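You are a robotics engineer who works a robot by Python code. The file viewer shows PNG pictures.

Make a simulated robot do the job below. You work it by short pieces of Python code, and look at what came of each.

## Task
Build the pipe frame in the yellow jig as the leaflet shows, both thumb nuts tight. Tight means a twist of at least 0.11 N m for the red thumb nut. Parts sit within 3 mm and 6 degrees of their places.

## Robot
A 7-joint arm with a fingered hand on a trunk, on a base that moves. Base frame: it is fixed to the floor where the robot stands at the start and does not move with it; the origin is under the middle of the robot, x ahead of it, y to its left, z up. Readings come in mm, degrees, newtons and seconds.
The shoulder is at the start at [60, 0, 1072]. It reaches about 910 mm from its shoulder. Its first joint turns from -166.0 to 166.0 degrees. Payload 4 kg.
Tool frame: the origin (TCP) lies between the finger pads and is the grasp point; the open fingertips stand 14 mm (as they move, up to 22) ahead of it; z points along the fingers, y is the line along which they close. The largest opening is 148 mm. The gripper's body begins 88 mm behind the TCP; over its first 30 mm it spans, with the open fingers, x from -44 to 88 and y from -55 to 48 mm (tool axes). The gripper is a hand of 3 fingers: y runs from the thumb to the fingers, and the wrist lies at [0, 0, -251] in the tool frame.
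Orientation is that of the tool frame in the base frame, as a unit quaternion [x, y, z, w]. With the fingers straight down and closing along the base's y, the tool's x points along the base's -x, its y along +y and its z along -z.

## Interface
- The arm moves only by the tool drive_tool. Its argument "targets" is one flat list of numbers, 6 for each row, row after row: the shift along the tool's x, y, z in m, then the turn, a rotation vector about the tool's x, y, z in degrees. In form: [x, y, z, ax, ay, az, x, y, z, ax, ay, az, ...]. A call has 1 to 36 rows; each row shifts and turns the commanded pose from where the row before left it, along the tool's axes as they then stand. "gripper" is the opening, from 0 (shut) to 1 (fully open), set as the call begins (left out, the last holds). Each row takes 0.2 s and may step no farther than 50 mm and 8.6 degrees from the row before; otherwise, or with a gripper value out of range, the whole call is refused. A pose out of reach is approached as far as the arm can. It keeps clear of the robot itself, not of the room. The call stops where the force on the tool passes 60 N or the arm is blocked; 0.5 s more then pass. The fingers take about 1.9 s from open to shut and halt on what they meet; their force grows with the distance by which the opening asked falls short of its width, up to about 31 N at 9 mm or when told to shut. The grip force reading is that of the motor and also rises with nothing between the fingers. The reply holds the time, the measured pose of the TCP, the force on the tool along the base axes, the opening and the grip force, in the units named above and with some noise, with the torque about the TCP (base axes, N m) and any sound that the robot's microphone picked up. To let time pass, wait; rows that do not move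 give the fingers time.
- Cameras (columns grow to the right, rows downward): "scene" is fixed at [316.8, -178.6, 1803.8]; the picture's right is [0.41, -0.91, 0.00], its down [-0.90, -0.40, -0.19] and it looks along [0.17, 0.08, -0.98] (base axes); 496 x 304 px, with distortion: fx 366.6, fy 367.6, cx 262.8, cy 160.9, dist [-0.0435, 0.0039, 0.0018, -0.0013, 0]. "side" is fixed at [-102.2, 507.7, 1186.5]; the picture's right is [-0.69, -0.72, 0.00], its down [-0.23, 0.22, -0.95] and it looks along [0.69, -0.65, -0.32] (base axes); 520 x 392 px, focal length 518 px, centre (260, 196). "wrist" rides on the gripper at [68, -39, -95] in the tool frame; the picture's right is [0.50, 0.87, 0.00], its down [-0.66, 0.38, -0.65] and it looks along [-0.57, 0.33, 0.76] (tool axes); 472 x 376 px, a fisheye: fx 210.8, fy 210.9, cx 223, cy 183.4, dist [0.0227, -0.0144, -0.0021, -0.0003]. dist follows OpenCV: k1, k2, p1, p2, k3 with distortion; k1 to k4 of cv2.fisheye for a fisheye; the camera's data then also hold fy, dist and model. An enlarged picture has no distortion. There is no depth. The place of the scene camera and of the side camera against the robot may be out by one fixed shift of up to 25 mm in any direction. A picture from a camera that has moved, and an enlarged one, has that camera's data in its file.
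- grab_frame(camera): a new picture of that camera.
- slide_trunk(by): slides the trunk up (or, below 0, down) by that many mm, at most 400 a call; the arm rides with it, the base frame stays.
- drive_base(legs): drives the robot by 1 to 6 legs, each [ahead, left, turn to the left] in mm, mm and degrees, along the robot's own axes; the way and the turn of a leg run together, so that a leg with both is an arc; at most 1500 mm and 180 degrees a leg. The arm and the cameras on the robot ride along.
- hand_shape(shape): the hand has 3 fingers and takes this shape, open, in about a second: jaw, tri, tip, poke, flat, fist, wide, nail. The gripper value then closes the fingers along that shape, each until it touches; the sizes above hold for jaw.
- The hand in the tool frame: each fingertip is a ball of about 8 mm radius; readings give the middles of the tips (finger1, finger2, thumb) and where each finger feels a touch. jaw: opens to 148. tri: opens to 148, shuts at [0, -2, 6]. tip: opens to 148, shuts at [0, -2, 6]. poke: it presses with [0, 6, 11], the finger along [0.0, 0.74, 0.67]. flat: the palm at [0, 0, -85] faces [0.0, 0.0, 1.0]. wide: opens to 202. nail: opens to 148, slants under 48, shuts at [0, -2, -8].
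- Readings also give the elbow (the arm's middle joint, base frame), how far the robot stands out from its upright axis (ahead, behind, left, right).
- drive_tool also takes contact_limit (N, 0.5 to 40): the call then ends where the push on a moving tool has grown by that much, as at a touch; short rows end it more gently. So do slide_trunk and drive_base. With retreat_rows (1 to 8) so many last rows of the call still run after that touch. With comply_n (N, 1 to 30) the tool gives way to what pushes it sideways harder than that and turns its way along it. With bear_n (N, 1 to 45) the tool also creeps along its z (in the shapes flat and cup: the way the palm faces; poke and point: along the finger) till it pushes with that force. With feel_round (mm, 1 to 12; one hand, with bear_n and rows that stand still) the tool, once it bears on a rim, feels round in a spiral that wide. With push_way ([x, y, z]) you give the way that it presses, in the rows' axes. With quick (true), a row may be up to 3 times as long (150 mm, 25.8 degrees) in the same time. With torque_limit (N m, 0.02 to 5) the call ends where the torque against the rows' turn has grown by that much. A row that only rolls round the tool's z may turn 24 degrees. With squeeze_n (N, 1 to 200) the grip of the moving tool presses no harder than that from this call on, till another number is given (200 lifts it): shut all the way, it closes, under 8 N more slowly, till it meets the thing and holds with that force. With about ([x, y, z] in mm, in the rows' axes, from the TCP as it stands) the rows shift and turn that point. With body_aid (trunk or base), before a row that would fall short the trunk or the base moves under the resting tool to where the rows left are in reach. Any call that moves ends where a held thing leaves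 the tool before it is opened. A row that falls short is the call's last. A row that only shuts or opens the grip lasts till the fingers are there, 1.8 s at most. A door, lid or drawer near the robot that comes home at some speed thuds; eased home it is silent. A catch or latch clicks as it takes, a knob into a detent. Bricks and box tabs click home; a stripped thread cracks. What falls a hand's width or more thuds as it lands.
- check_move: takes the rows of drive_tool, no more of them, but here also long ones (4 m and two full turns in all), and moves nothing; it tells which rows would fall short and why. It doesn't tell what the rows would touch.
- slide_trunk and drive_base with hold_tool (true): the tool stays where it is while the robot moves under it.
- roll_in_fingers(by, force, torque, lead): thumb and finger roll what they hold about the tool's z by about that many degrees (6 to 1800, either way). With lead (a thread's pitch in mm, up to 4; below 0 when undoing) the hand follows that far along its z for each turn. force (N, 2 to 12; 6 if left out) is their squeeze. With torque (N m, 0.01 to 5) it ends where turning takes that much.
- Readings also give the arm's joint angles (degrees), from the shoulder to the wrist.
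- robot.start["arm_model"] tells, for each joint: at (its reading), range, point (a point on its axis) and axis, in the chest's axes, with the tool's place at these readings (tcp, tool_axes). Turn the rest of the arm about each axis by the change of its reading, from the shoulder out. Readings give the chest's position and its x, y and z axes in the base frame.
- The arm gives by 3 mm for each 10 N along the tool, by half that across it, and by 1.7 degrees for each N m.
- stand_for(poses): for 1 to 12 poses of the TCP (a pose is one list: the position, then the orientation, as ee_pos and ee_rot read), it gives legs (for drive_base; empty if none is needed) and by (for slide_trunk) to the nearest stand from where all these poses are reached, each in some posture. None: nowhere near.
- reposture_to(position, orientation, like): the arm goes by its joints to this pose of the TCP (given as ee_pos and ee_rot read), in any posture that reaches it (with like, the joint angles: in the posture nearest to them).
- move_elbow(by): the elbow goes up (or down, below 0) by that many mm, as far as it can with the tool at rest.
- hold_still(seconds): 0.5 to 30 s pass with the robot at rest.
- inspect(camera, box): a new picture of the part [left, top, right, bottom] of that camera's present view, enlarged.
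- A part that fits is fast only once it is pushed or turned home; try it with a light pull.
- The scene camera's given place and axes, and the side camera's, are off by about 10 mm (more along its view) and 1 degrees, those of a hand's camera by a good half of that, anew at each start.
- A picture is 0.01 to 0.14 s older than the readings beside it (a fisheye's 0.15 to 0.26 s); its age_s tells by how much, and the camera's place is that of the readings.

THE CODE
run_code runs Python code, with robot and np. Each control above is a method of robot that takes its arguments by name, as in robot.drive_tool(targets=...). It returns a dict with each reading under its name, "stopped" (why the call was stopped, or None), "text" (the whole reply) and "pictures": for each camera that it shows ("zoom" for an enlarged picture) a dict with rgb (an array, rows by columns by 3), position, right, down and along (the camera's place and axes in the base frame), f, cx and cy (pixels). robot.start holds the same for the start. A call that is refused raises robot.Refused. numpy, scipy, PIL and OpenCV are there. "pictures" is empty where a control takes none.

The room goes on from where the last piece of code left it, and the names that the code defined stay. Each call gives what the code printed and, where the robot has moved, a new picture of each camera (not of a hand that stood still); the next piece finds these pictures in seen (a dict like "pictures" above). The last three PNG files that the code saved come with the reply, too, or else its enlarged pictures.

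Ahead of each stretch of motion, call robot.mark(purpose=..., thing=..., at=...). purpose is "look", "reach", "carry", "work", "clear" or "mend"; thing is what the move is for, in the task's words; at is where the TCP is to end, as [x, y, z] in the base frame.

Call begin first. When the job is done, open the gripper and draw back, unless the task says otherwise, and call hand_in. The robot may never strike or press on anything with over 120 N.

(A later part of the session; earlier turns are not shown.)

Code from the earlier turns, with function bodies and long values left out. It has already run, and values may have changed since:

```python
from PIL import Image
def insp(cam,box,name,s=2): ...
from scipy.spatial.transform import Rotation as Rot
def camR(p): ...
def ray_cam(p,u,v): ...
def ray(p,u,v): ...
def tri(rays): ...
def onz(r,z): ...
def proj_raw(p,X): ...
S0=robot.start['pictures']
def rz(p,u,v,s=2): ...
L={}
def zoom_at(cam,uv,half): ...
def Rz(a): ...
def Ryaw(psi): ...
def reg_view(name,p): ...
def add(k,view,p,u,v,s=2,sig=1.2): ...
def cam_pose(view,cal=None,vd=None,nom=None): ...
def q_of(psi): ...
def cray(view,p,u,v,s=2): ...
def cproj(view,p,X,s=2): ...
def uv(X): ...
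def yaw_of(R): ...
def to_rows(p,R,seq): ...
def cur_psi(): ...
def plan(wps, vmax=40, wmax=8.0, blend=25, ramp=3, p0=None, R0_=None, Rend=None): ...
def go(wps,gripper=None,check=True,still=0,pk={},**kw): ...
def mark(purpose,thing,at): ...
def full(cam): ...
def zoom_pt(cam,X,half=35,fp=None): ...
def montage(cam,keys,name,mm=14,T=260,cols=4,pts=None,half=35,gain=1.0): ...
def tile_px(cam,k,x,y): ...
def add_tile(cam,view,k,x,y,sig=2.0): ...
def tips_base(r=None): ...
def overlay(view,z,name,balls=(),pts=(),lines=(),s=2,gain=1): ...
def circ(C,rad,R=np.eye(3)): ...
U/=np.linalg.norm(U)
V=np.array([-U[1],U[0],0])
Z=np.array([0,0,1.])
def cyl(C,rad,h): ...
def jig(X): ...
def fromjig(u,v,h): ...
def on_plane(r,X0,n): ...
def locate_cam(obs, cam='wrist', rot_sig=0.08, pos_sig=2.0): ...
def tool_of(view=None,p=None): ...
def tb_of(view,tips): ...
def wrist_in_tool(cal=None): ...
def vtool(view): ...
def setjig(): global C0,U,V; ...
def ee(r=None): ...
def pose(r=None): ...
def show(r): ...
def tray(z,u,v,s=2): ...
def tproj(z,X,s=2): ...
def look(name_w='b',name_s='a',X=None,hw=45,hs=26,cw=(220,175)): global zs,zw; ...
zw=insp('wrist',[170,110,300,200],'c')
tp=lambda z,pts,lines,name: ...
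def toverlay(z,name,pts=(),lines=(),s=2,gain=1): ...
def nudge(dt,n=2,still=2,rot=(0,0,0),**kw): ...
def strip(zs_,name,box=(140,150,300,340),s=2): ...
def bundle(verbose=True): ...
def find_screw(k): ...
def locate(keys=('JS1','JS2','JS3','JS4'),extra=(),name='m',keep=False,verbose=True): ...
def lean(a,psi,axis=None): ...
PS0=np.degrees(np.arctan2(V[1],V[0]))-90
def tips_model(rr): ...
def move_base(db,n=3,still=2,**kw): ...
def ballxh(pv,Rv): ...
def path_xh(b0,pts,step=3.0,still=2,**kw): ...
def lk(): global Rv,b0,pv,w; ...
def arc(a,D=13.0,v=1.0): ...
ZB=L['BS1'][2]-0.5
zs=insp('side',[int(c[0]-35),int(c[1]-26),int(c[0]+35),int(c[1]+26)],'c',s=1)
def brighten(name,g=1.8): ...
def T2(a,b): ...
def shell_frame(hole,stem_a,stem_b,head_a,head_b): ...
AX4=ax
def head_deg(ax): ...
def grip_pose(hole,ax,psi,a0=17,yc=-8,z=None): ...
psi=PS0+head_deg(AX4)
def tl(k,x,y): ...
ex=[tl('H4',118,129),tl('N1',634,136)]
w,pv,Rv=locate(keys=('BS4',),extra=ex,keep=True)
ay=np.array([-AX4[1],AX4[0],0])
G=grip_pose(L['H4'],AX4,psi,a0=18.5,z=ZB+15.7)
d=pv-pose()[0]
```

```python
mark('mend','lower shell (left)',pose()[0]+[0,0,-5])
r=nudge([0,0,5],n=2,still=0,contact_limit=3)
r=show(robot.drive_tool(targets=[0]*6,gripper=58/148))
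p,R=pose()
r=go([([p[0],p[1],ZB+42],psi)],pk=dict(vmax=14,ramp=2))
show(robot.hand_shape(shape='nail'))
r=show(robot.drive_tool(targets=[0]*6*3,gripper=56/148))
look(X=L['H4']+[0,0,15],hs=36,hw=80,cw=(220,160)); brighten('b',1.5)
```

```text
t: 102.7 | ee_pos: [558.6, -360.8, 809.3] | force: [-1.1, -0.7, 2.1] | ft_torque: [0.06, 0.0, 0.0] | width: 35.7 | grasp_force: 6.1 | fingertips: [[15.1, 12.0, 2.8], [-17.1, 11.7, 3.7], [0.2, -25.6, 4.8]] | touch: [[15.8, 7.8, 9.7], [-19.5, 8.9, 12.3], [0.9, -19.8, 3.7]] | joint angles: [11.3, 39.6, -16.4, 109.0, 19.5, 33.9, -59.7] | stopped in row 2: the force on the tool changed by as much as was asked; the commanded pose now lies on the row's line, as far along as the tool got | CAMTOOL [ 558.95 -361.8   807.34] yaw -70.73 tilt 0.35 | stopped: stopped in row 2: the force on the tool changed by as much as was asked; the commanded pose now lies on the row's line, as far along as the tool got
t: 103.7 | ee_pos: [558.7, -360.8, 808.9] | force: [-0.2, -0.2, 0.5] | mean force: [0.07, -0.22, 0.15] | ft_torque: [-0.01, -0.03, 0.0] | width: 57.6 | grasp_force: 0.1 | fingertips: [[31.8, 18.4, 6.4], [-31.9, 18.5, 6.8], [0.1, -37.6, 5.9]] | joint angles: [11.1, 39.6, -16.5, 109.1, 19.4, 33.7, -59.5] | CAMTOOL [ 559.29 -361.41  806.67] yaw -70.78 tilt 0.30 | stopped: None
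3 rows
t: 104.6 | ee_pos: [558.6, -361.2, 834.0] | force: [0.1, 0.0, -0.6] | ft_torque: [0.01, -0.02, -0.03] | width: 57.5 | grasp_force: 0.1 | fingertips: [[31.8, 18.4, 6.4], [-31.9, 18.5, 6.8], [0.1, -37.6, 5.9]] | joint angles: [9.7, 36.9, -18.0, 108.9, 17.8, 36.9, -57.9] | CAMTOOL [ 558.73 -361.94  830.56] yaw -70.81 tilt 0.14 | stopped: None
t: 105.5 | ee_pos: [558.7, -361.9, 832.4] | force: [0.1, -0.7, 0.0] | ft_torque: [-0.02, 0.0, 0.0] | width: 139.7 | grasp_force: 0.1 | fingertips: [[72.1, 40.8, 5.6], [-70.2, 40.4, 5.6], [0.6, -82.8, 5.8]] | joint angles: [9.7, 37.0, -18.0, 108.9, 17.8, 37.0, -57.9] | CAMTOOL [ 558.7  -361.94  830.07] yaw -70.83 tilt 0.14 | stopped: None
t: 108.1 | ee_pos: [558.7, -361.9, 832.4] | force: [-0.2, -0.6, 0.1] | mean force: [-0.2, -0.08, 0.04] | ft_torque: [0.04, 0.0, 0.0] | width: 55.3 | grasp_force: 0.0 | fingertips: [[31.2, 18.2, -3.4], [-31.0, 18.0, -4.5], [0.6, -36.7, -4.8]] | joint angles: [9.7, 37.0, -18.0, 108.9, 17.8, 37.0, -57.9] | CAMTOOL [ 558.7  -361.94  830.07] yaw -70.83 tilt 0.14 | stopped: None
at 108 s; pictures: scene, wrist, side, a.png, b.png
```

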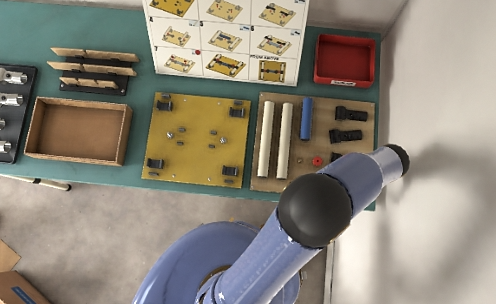

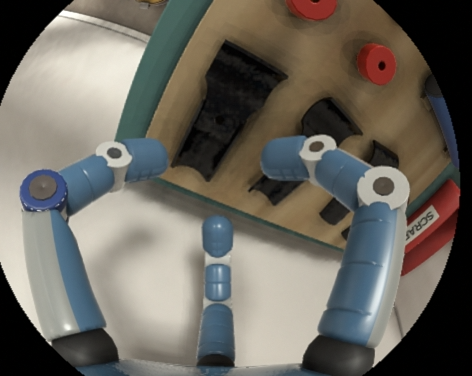

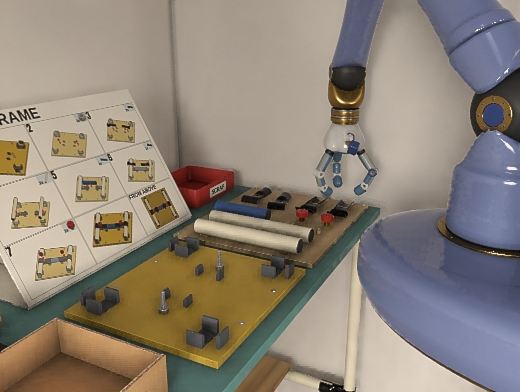

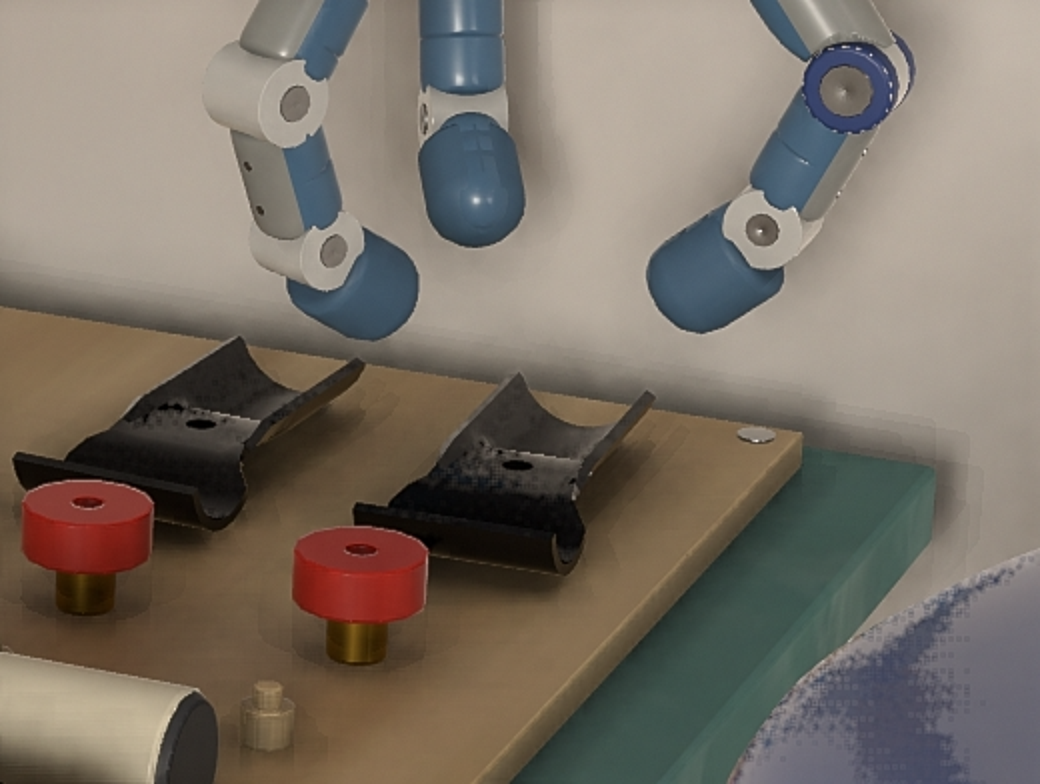

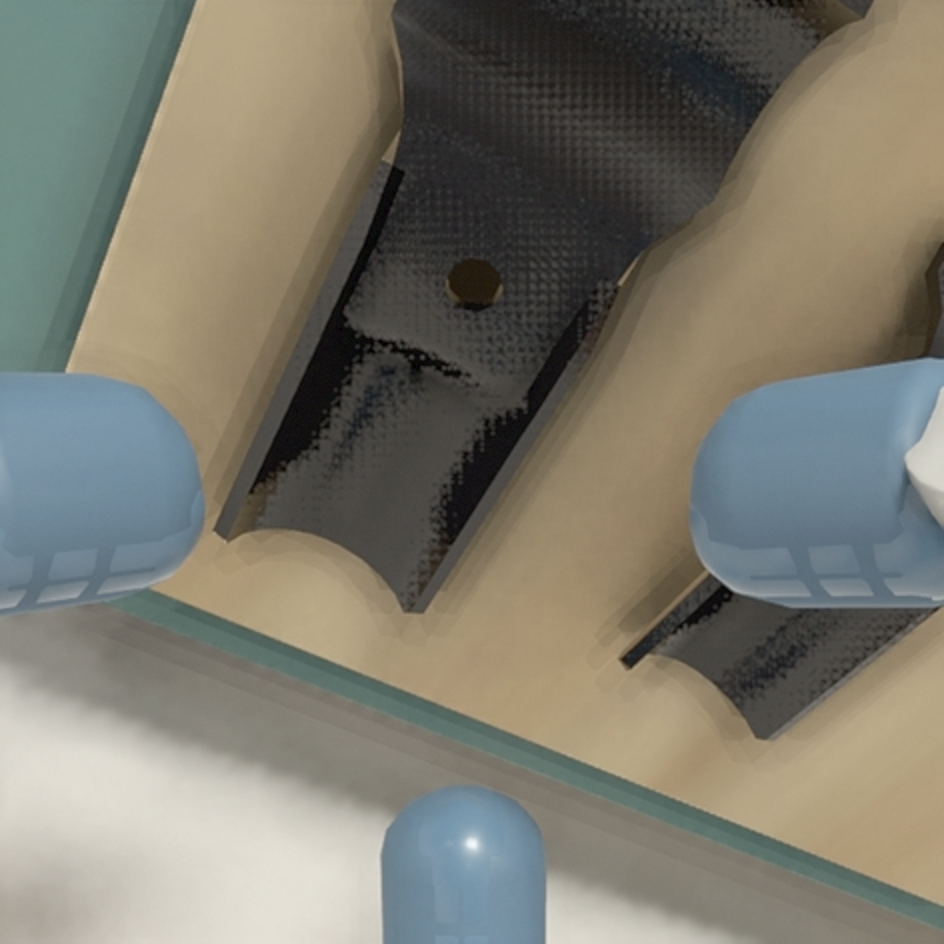

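```python
def shell_from_tool(z,hole,s1,s2,zh,zs_):
    h=onz(tray(z,*hole),zh); a=onz(tray(z,*s1),zs_); b=onz(tray(z,*s2),zs_)
    ax=(a+b)/2-h; ax[2]=0; print('stem len',np.linalg.norm(ax),'width',np.linalg.norm(a-b)); ax/=np.linalg.norm(ax)
    return h,ax
pv,Rv=pose()
X,e=tri([cray('wx',zw,475,284),cray('side',zs,517,465)]); print(X,e,L['H4'])
zt=pv[2]+0.3-ZB
h,ax=shell_from_tool(zw,(475,284),(215,534),(424,611),zt-9,zt-11); print(h,ax,np.degrees(np.arctan2(ax[1],-ax[0])))
ang=np.degrees(np.arctan2(-ax[1],-ax[0]))  # turn about tool z that makes the stem run along -x
ey=np.array([ax[1],-ax[0],0])
Gt=h+18.5*ax+8*ey; Gt[2]=zt-5.8; print(Gt,ang)
r=nudge([Gt[0],Gt[1],Gt[2]-16],n=3,still=0,rot=(0,0,ang))
r=nudge([0,0,16],n=4,still=2,contact_limit=3)
look(X=L['H4']+[0,0,5],hs=36,hw=85,cw=(220,175)); brighten('b',1.5)
```

```text
[ 543.34 -346.14  796.31] [np.float64(0.02610360812170794), np.float64(0.02610360812165951)] [ 544.24 -345.9   796.52]
stem len 46.31627242179522 width 30.711396457969254
[20.04 -9.25 33.71] [-1.    0.04  0.  ] 2.1077928400065877
[ 1.85 -0.57 36.91] -2.1077928400065877
t: 109.2 | ee_pos: [557.7, -360.6, 810.0] | force: [0.1, 0.1, 0.3] | ft_torque: [0.01, 0.0, 0.0] | width: 55.0 | grasp_force: 0.0 | fingertips: [[31.4, 18.1, -4.0], [-31.0, 18.0, -4.5], [0.6, -36.7, -4.8]] | joint angles: [10.9, 39.4, -16.3, 109.1, 18.2, 34.1, -59.9] | CAMTOOL [ 556.97 -360.29  809.41] yaw -69.03 tilt 0.19 | stopped: None
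t: 110.5 | ee_pos: [556.4, -358.7, 794.9] | force: [0.8, 0.4, 0.6] | mean force: [0.39, -0.02, 0.46] | ft_torque: [0.01, 0.03, -0.04] | width: 55.0 | grasp_force: 0.2 | fingertips: [[31.4, 18.1, -4.0], [-31.0, 18.0, -4.5], [0.6, -36.7, -4.8]] | joint angles: [11.6, 41.3, -15.3, 109.2, 18.8, 32.0, -60.5] | CAMTOOL [ 555.   -358.95  792.69] yaw -69.01 tilt 0.27 | stopped: None
at 111 s; pictures: scene, wrist, side, a.png, b.png
```

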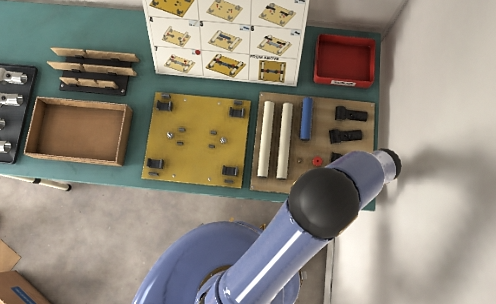

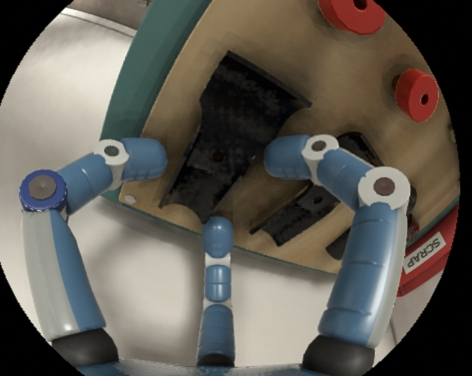

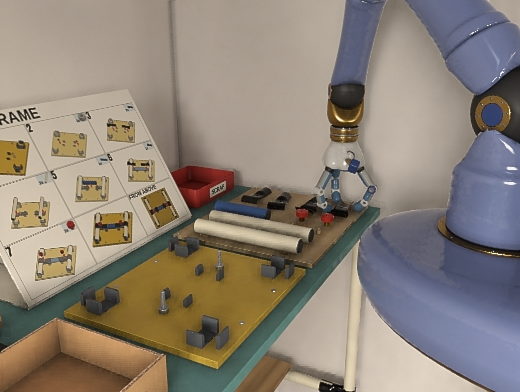

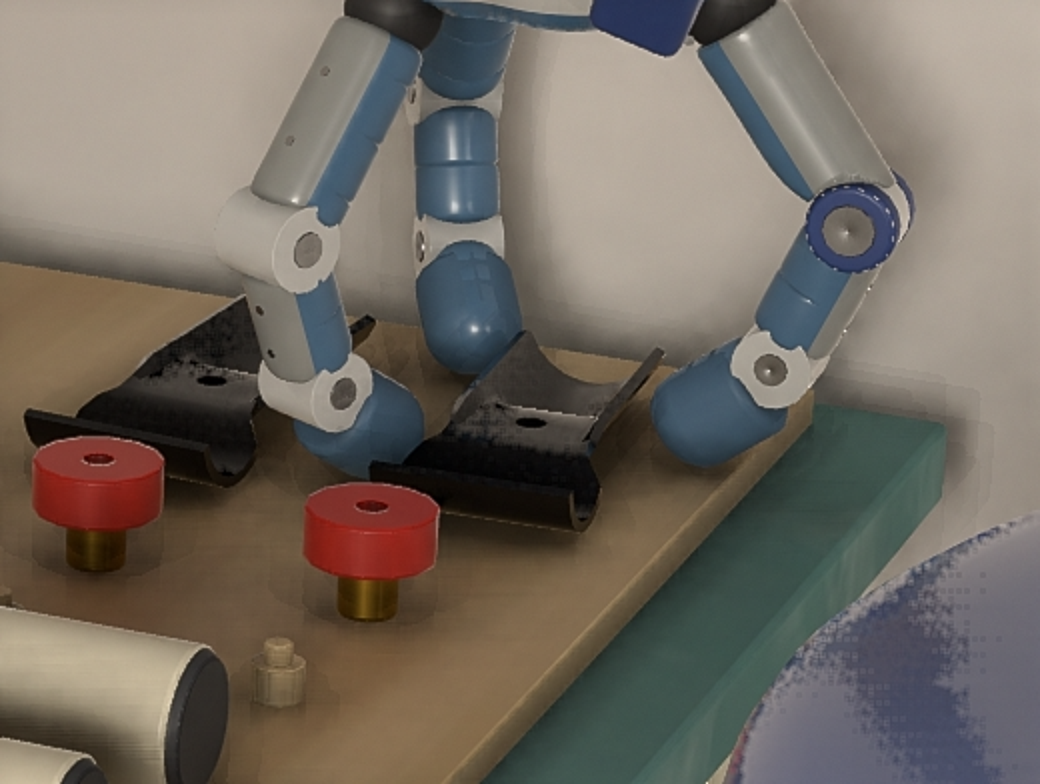

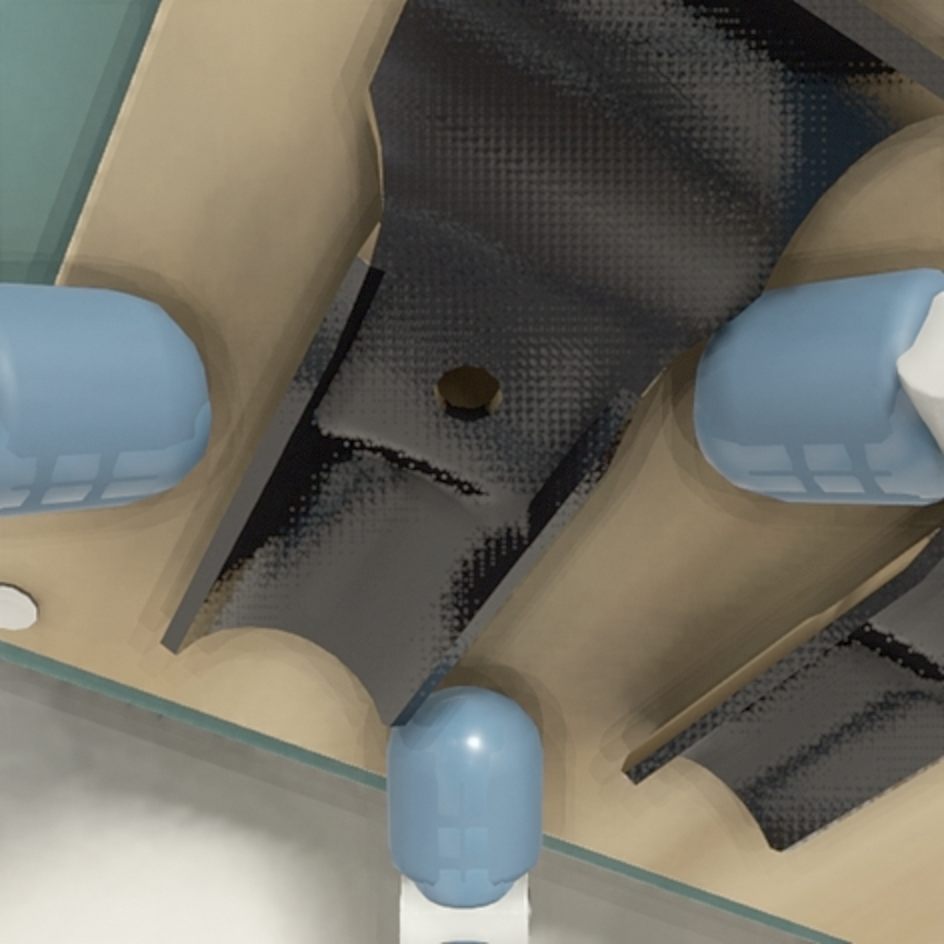

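```python
r=show(robot.drive_tool(targets=[0]*6*3,gripper=0,squeeze_n=5))
look(X=L['H4']+[0,0,5],hs=36,hw=85,cw=(220,175)); brighten('b',1.5)
```

```text
t: 112.0 | ee_pos: [556.9, -360.3, 794.9] | force: [1.4, 0.8, 2.1] | mean force: [0.13, 0.32, 0.77] | ft_torque: [0.0, 0.0, 0.03] | width: 33.5 | grasp_force: 0.0 | fingertips: [[15.1, 10.0, -7.5], [-14.5, 8.7, -6.1], [-0.2, -34.9, -5.0]] | touch: [[15.7, 3.9, -4.3], [-15.1, 3.3, -4.7], [0.0, -28.5, -4.0]] | joint angles: [11.6, 41.2, -15.4, 109.2, 18.8, 32.2, -60.4] | CAMTOOL [ 556.09 -360.38  793.66] yaw -68.97 tilt 0.27 | stopped: None
at 112 s; pictures: scene, wrist, side, a.png, b.png
```

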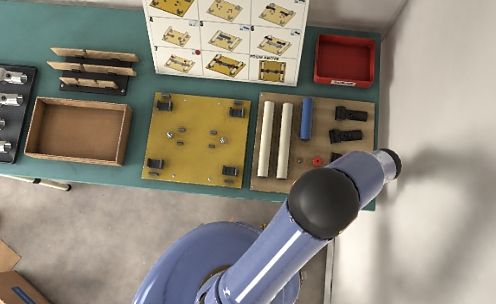

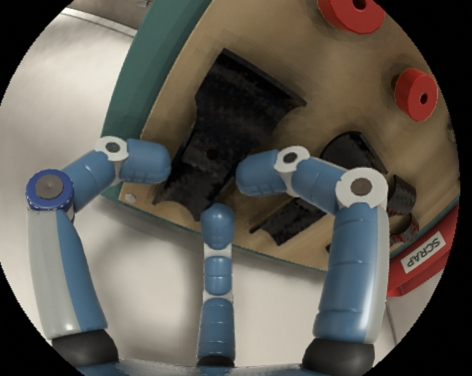

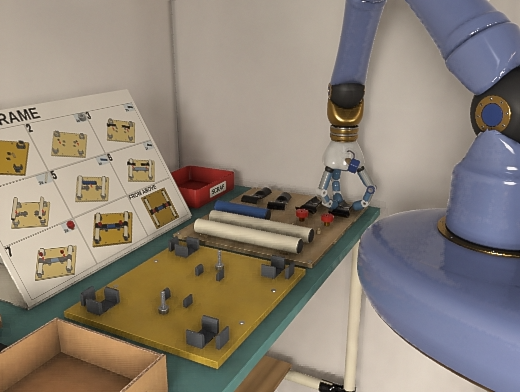

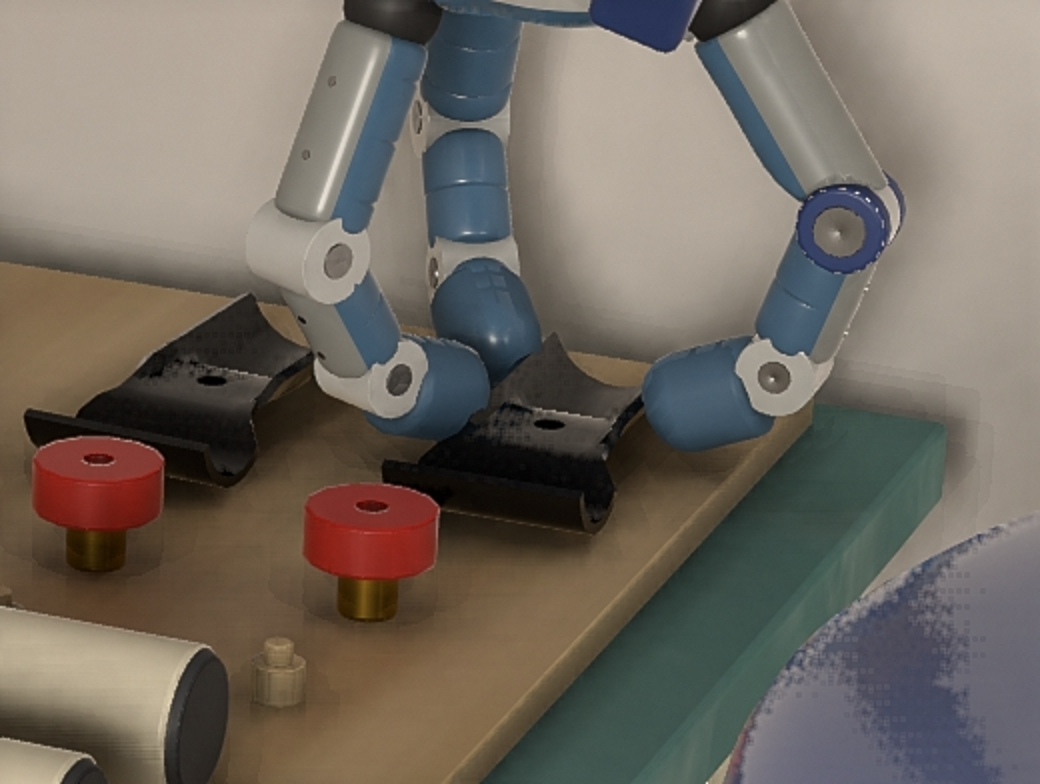

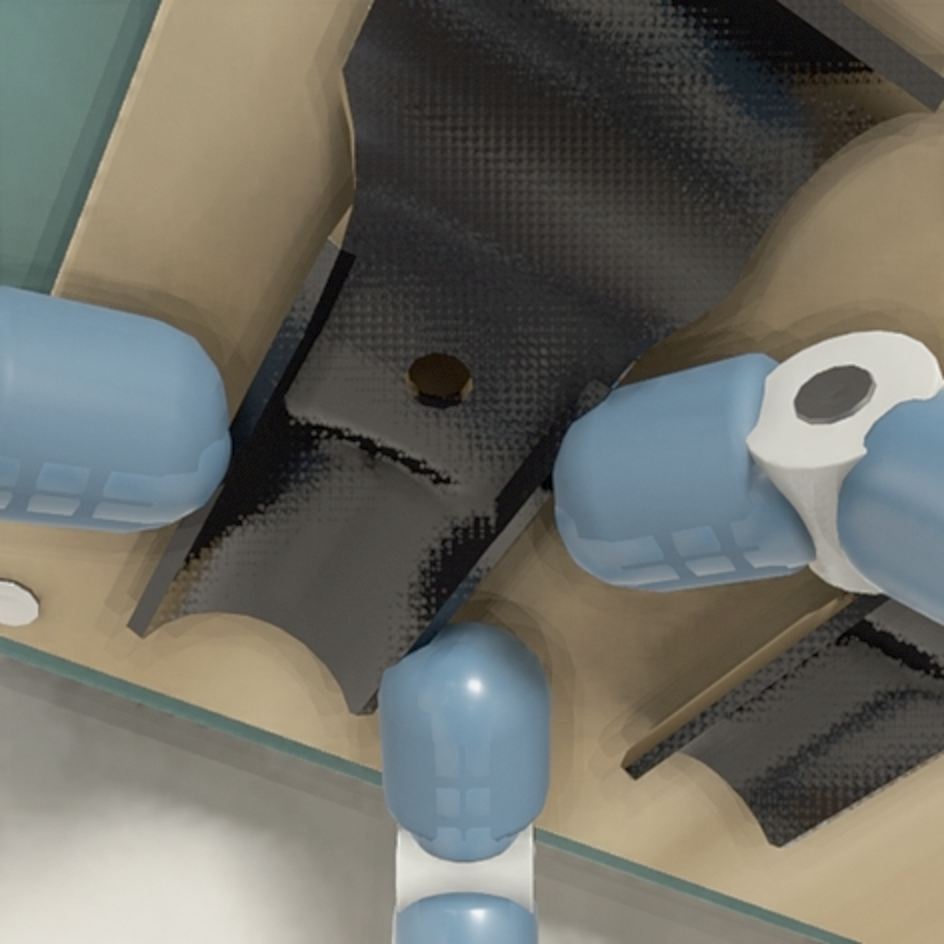

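```python
r=show(robot.hold_still(seconds=1.0))
look(X=L['H4']+[0,0,5],hs=36,hw=85,cw=(220,175)); brighten('b',1.5)
```

```text
t: 113.0 | ee_pos: [557.8, -358.7, 797.1] | force: [2.4, 0.6, 5.4] | mean force: [1.75, 0.68, 5.1] | ft_torque: [-0.01, 0.06, 0.0] | width: 24.2 | grasp_force: 4.8 | fingertips: [[7.9, 5.4, -6.7], [-7.3, 6.0, -6.9], [-0.5, -35.8, -6.6]] | touch: [[4.5, 2.4, -3.2], [-3.8, 1.8, -3.2], [-0.2, -30.6, -2.0]] | joint angles: [11.4, 41.1, -15.5, 109.0, 18.7, 32.4, -60.2] | CAMTOOL [ 557.04 -360.26  795.48] yaw -68.96 tilt 0.34 | stopped: None
at 113 s; pictures: scene, wrist, side, a.png, b.png
```

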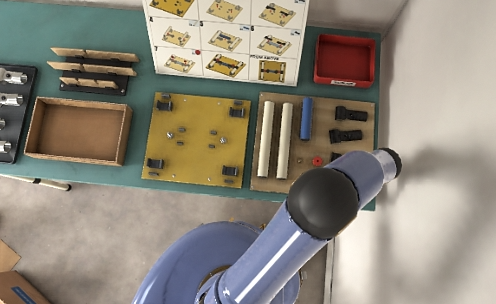

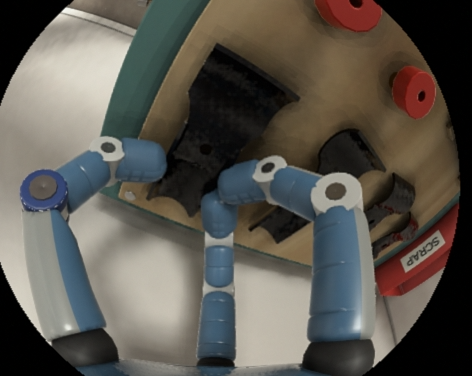

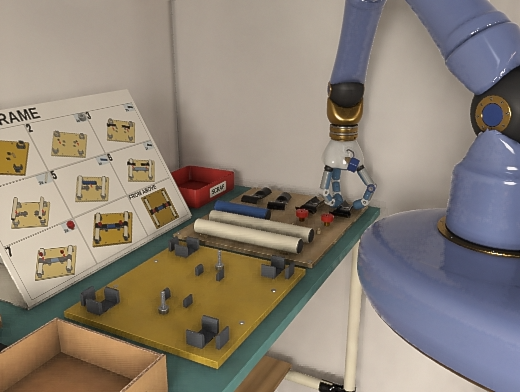

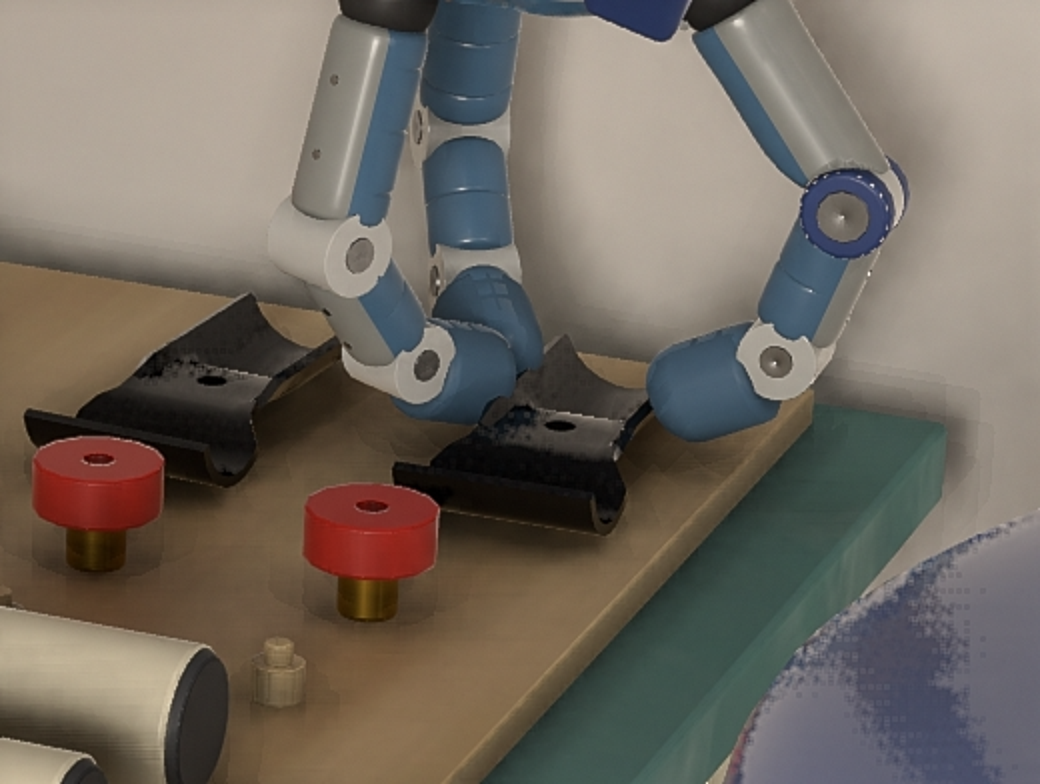

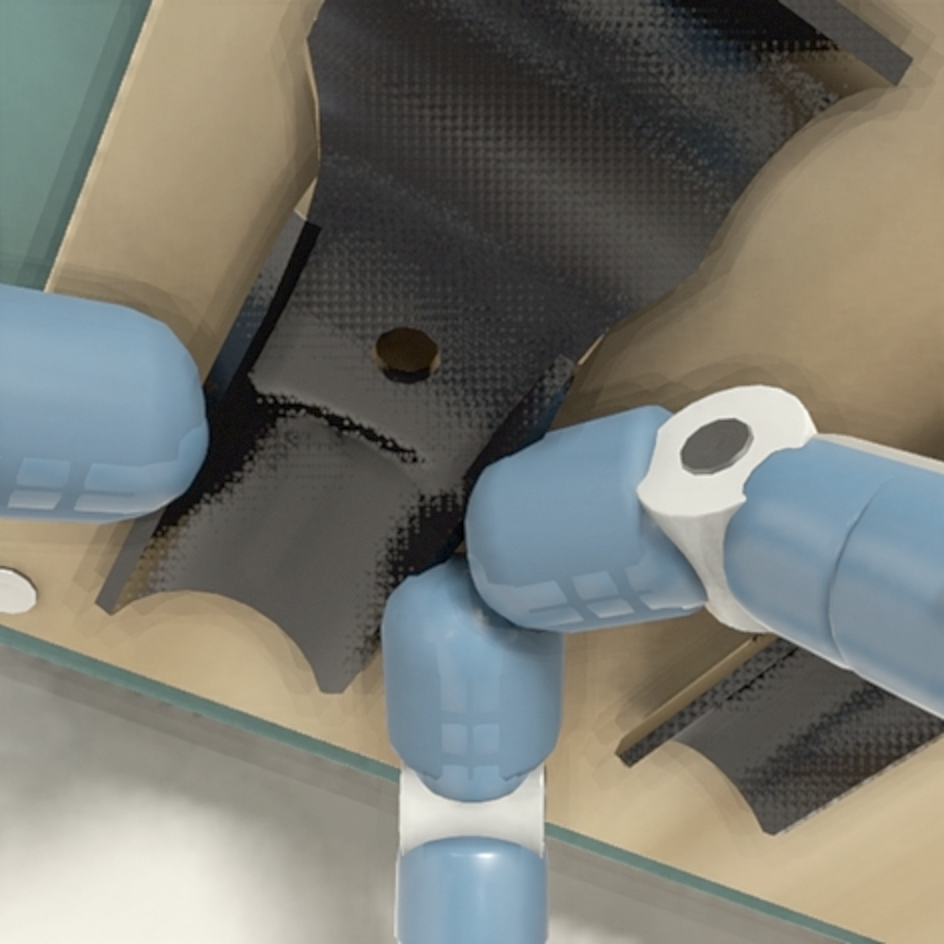

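```python
r=nudge([0,0,-10],n=4,still=3)
look(X=L['H4']+[0,0,8],hs=36,hw=85,cw=(220,175)); brighten('b',1.5)
```

```text
t: 114.6 | ee_pos: [557.2, -359.1, 804.7] | force: [0.2, -0.3, -1.1] | mean force: [0.16, 0.25, -1.01] | ft_torque: [-0.01, -0.03, -0.01] | width: 26.4 | grasp_force: 5.2 | fingertips: [[7.1, 4.7, -7.8], [-6.1, 5.6, -9.0], [0.0, -33.6, -6.0]] | touch: [-, [-3.1, 1.1, -5.2], [0.9, -31.4, 1.5]] | joint angles: [11.2, 40.1, -15.8, 109.3, 18.3, 33.2, -60.0] | CAMTOOL [ 556.34 -360.51  802.14] yaw -69.01 tilt 0.27 | stopped: None
at 115 s; pictures: scene, wrist, side, a.png, b.png
```

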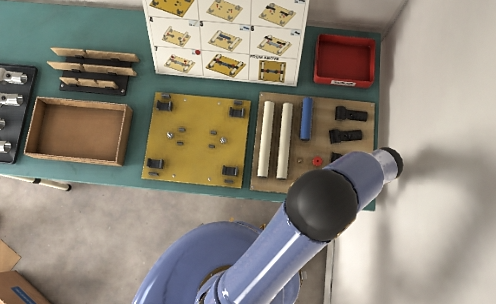

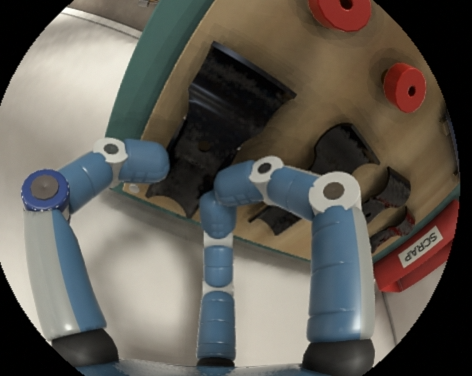

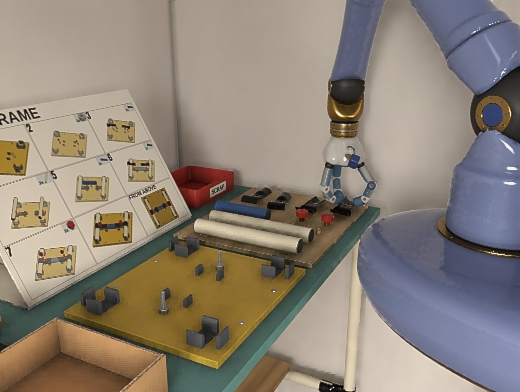

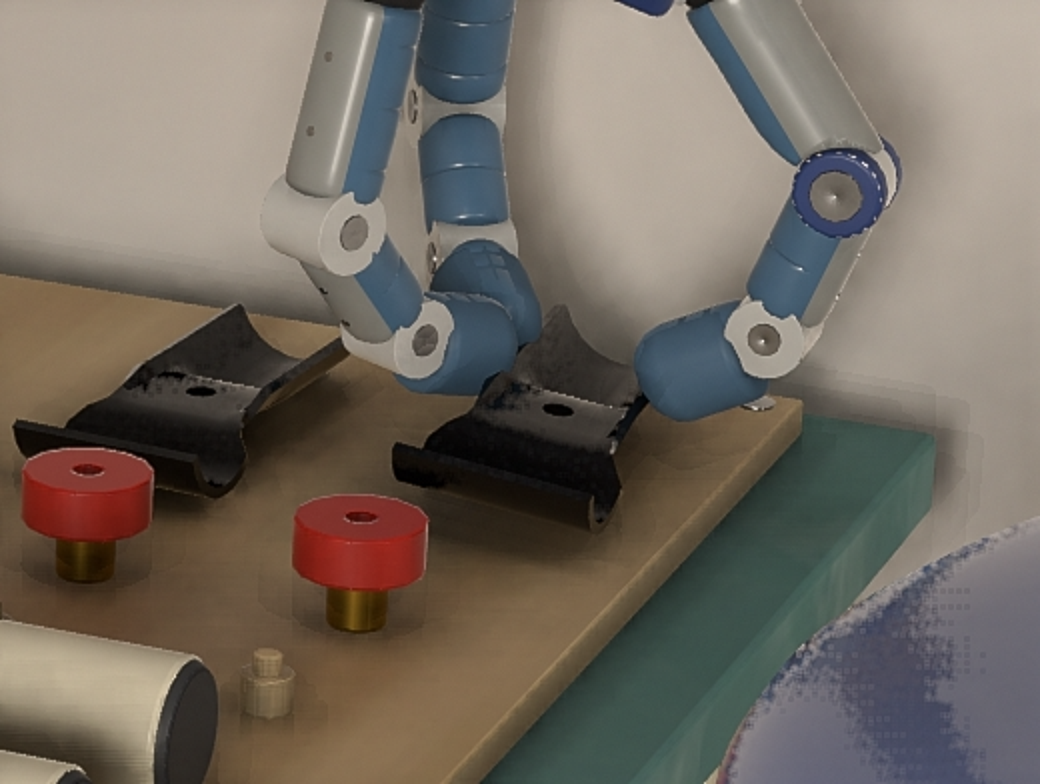

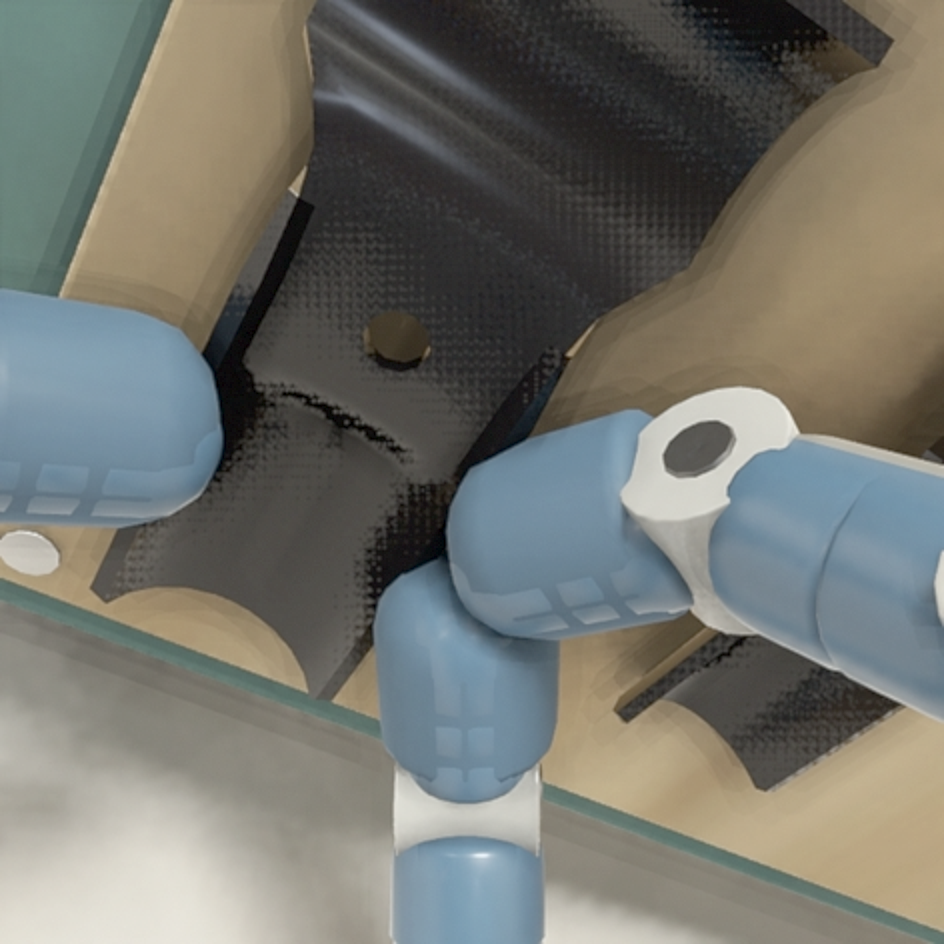

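```python
r=nudge([0,0,4],n=2,still=0,contact_limit=2.5)
r=show(robot.drive_tool(targets=[0]*6,gripper=56/148))
p,R=pose()
def leanax(a,psi,ax):  # body leans against ax (toward the shell's head)
    return Rot.from_rotvec(-np.radians(a)*np.cross(Z,ax)).as_matrix()@Ryaw(psi)
F2=np.array([-np.cos(np.radians(30)),0.5,0])
def cradle_pose(hole,ax,psi,tilt=10,a_s=4.5,r_=27,h=9.0):
    R=leanax(tilt,psi,ax); m=-0.5*r_*F2+[0,0,6]
    M=np.array(hole)+a_s*ax; M[2]=ZB+h
    return M-R@m,R
hole=L['H4']-5*V
G,Rg=cradle_pose(hole,U,PS0-30)
mark('mend','lower shell (left)',G)
r=go([(p+[0,0,22],psi),(G+[0,0,30],PS0-30)],pk=dict(vmax=14,ramp=2,blend=8,Rend=Rg))
show(robot.hand_shape(shape='tip'))
r=show(robot.drive_tool(targets=[0]*6*2,gripper=48/148))
look(X=L['H4']+[0,0,15],hs=36,hw=80,cw=(220,150)); brighten('b',1.5)
montage('wrist',['N1','N2','BS4','H3'],'c',mm=12,gain=1.4)
```

```text
t: 115.3 | ee_pos: [556.8, -359.3, 801.0] | force: [0.1, 0.5, -0.3] | ft_torque: [-0.01, 0.01, -0.04] | width: 26.4 | grasp_force: 5.3 | fingertips: [[7.1, 4.7, -7.8], [-6.1, 5.6, -9.0], [0.0, -33.6, -6.0]] | touch: [-, [-2.6, 1.3, -5.1], [-0.1, -31.1, 0.5]] | joint angles: [11.4, 40.5, -15.6, 109.2, 18.4, 32.8, -60.1] | CAMTOOL [ 556.57 -358.97  798.48] yaw -68.98 tilt 0.31 | stopped: None
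t: 116.5 | ee_pos: [556.7, -359.3, 801.2] | force: [0.2, -0.2, 0.1] | mean force: [-0.09, -0.13, -0.28] | ft_torque: [0.0, 0.0, 0.02] | width: 55.5 | grasp_force: 0.1 | fingertips: [[31.3, 18.4, -3.4], [-30.7, 18.0, -3.6], [0.1, -34.9, -3.4]] | joint angles: [11.4, 40.5, -15.6, 109.2, 18.4, 32.9, -60.1] | CAMTOOL [ 556.44 -358.96  798.66] yaw -68.98 tilt 0.32 | stopped: None
6 rows
t: 118.2 | ee_pos: [545.0, -363.8, 836.7] | force: [0.8, 0.4, -0.3] | ft_torque: [0.02, -0.03, 0.01] | width: 55.5 | grasp_force: 0.1 | fingertips: [[31.3, 18.4, -3.4], [-30.7, 18.0, -3.6], [0.1, -36.3, -4.4]] | joint angles: [-4.5, 34.8, -30.4, 117.9, 21.6, 26.2, -28.5] | CAMTOOL [ 544.99 -363.75  835.13] yaw -100.93 tilt 9.92 | stopped: None
t: 119.1 | ee_pos: [545.0, -363.7, 836.8] | force: [0.0, -0.6, -0.9] | ft_torque: [-0.02, 0.0, -0.01] | width: 138.5 | grasp_force: 0.0 | fingertips: [[70.0, 39.4, 5.8], [-70.5, 39.7, 5.6], [0.0, -81.0, 5.8]] | joint angles: [-4.5, 34.8, -30.4, 117.9, 21.6, 26.2, -28.6] | CAMTOOL [ 544.97 -363.66  835.2 ] yaw -100.78 tilt 9.91 | stopped: None
t: 121.6 | ee_pos: [545.0, -363.7, 836.8] | force: [-0.3, 0.7, 0.8] | mean force: [0.27, -0.16, 0.02] | ft_torque: [0.02, -0.01, -0.02] | width: 47.4 | grasp_force: 0.1 | fingertips: [[26.7, 16.1, 5.9], [-26.8, 16.2, 6.0], [-0.5, -32.6, 6.5]] | joint angles: [-4.5, 34.8, -30.4, 117.9, 21.6, 26.2, -28.6] | CAMTOOL [ 544.97 -363.65  835.19] yaw -100.78 tilt 9.90 | stopped: None
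at 122 s; pictures: scene, wrist, side, a.png, b.png, c.png
```

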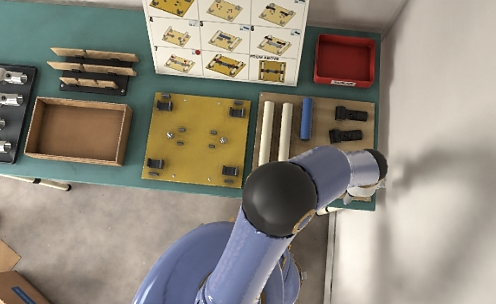

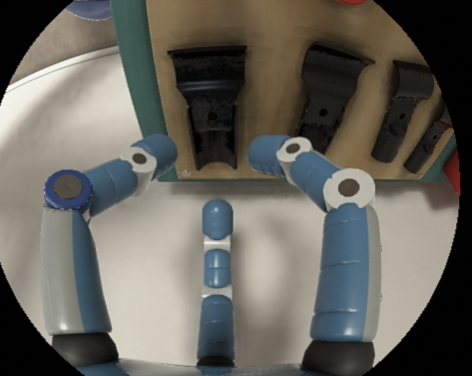

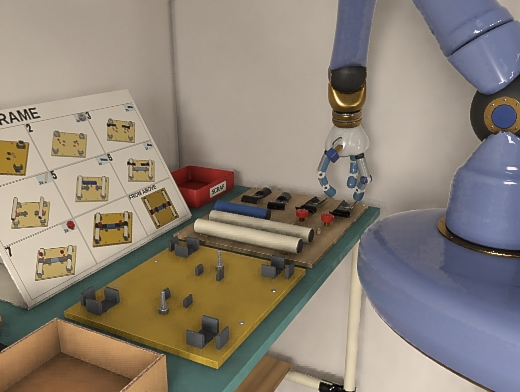

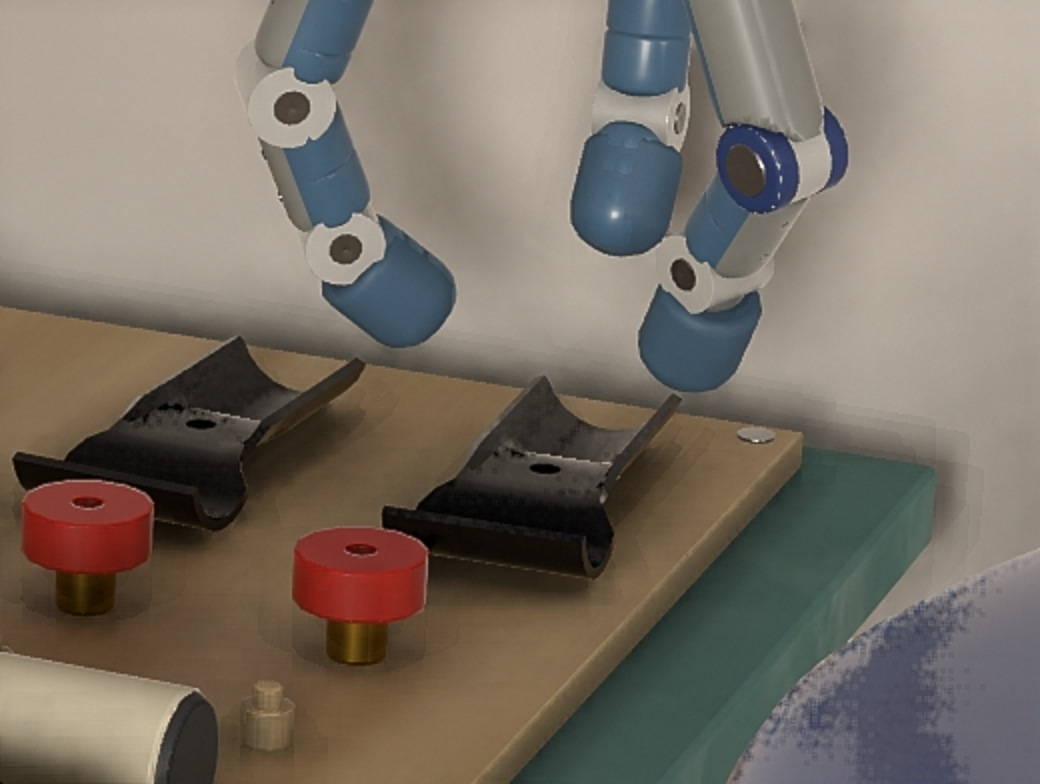

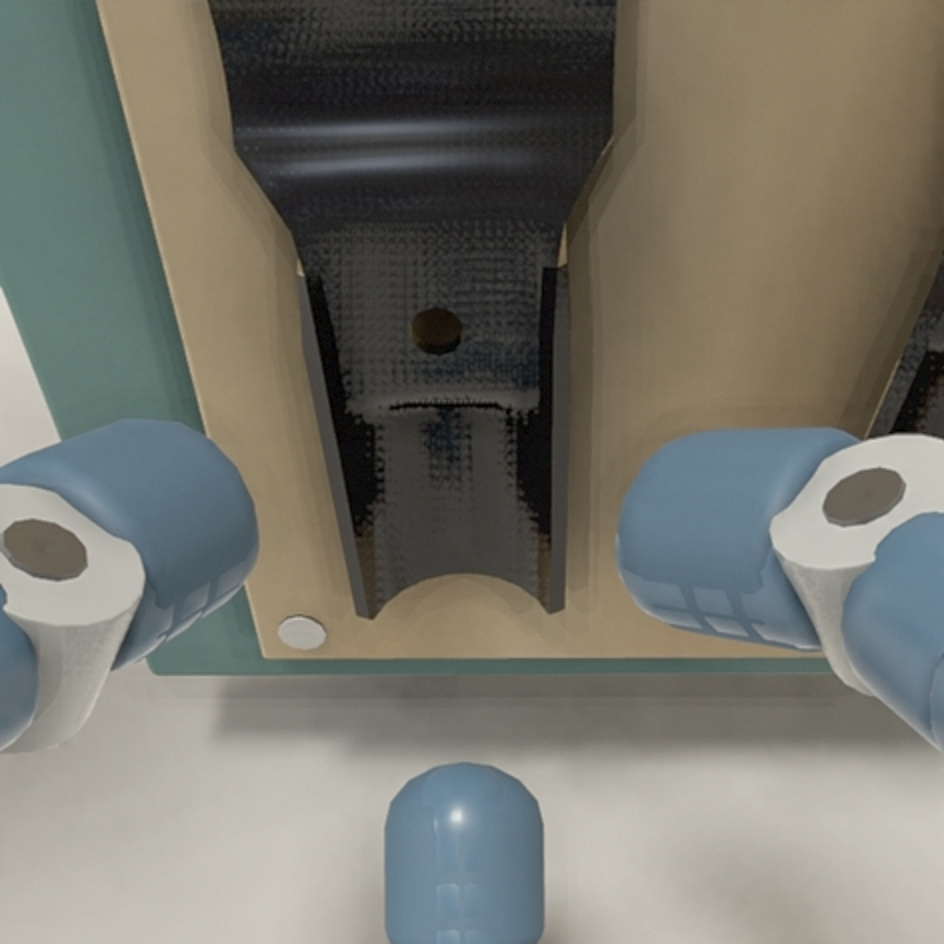

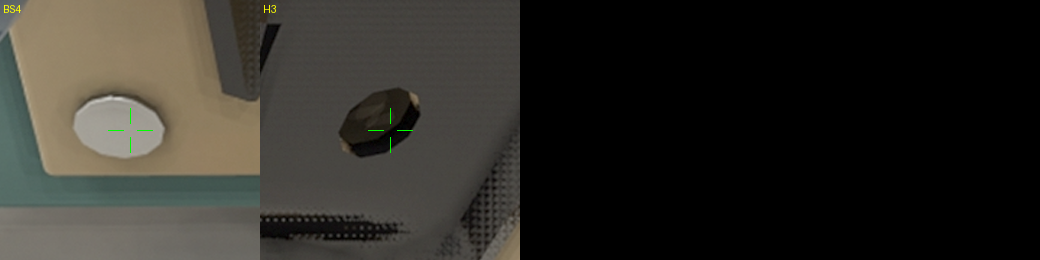

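```python
print(pose())
w,pv,Rv=locate(keys=('BS4',),extra=[tl('BS4',119,127),tl('H3',380,122)])
zw=insp('wrist',[150,130,290,270],'b')
fp=full('wrist'); Image.fromarray(fp['rgb']).resize((944,752),Image.BICUBIC).save('c.png')
c=cproj('side',S0['side'],L['H4'],s=1).round().astype(int)
zs=insp('side',[int(c[0]-40),int(c[1]-40),int(c[0]+40),int(c[1]+20)],'a')
```

```text
(array([ 544.97, -363.65,  835.19]), array([[ 0.19,  0.98,  0.06],
       [ 0.97, -0.18, -0.16],
       [-0.15,  0.09, -0.99]]))
w28 ['BS4', 'BS4', 'H3'] d [ 1.   -0.21  0.14 -0.02 -0.01 -0.13] cost 0.9 tool [ 545.98 -363.82  835.3 ] yaw -100.87
at 122 s; pictures: b.png, c.png, a.png
```

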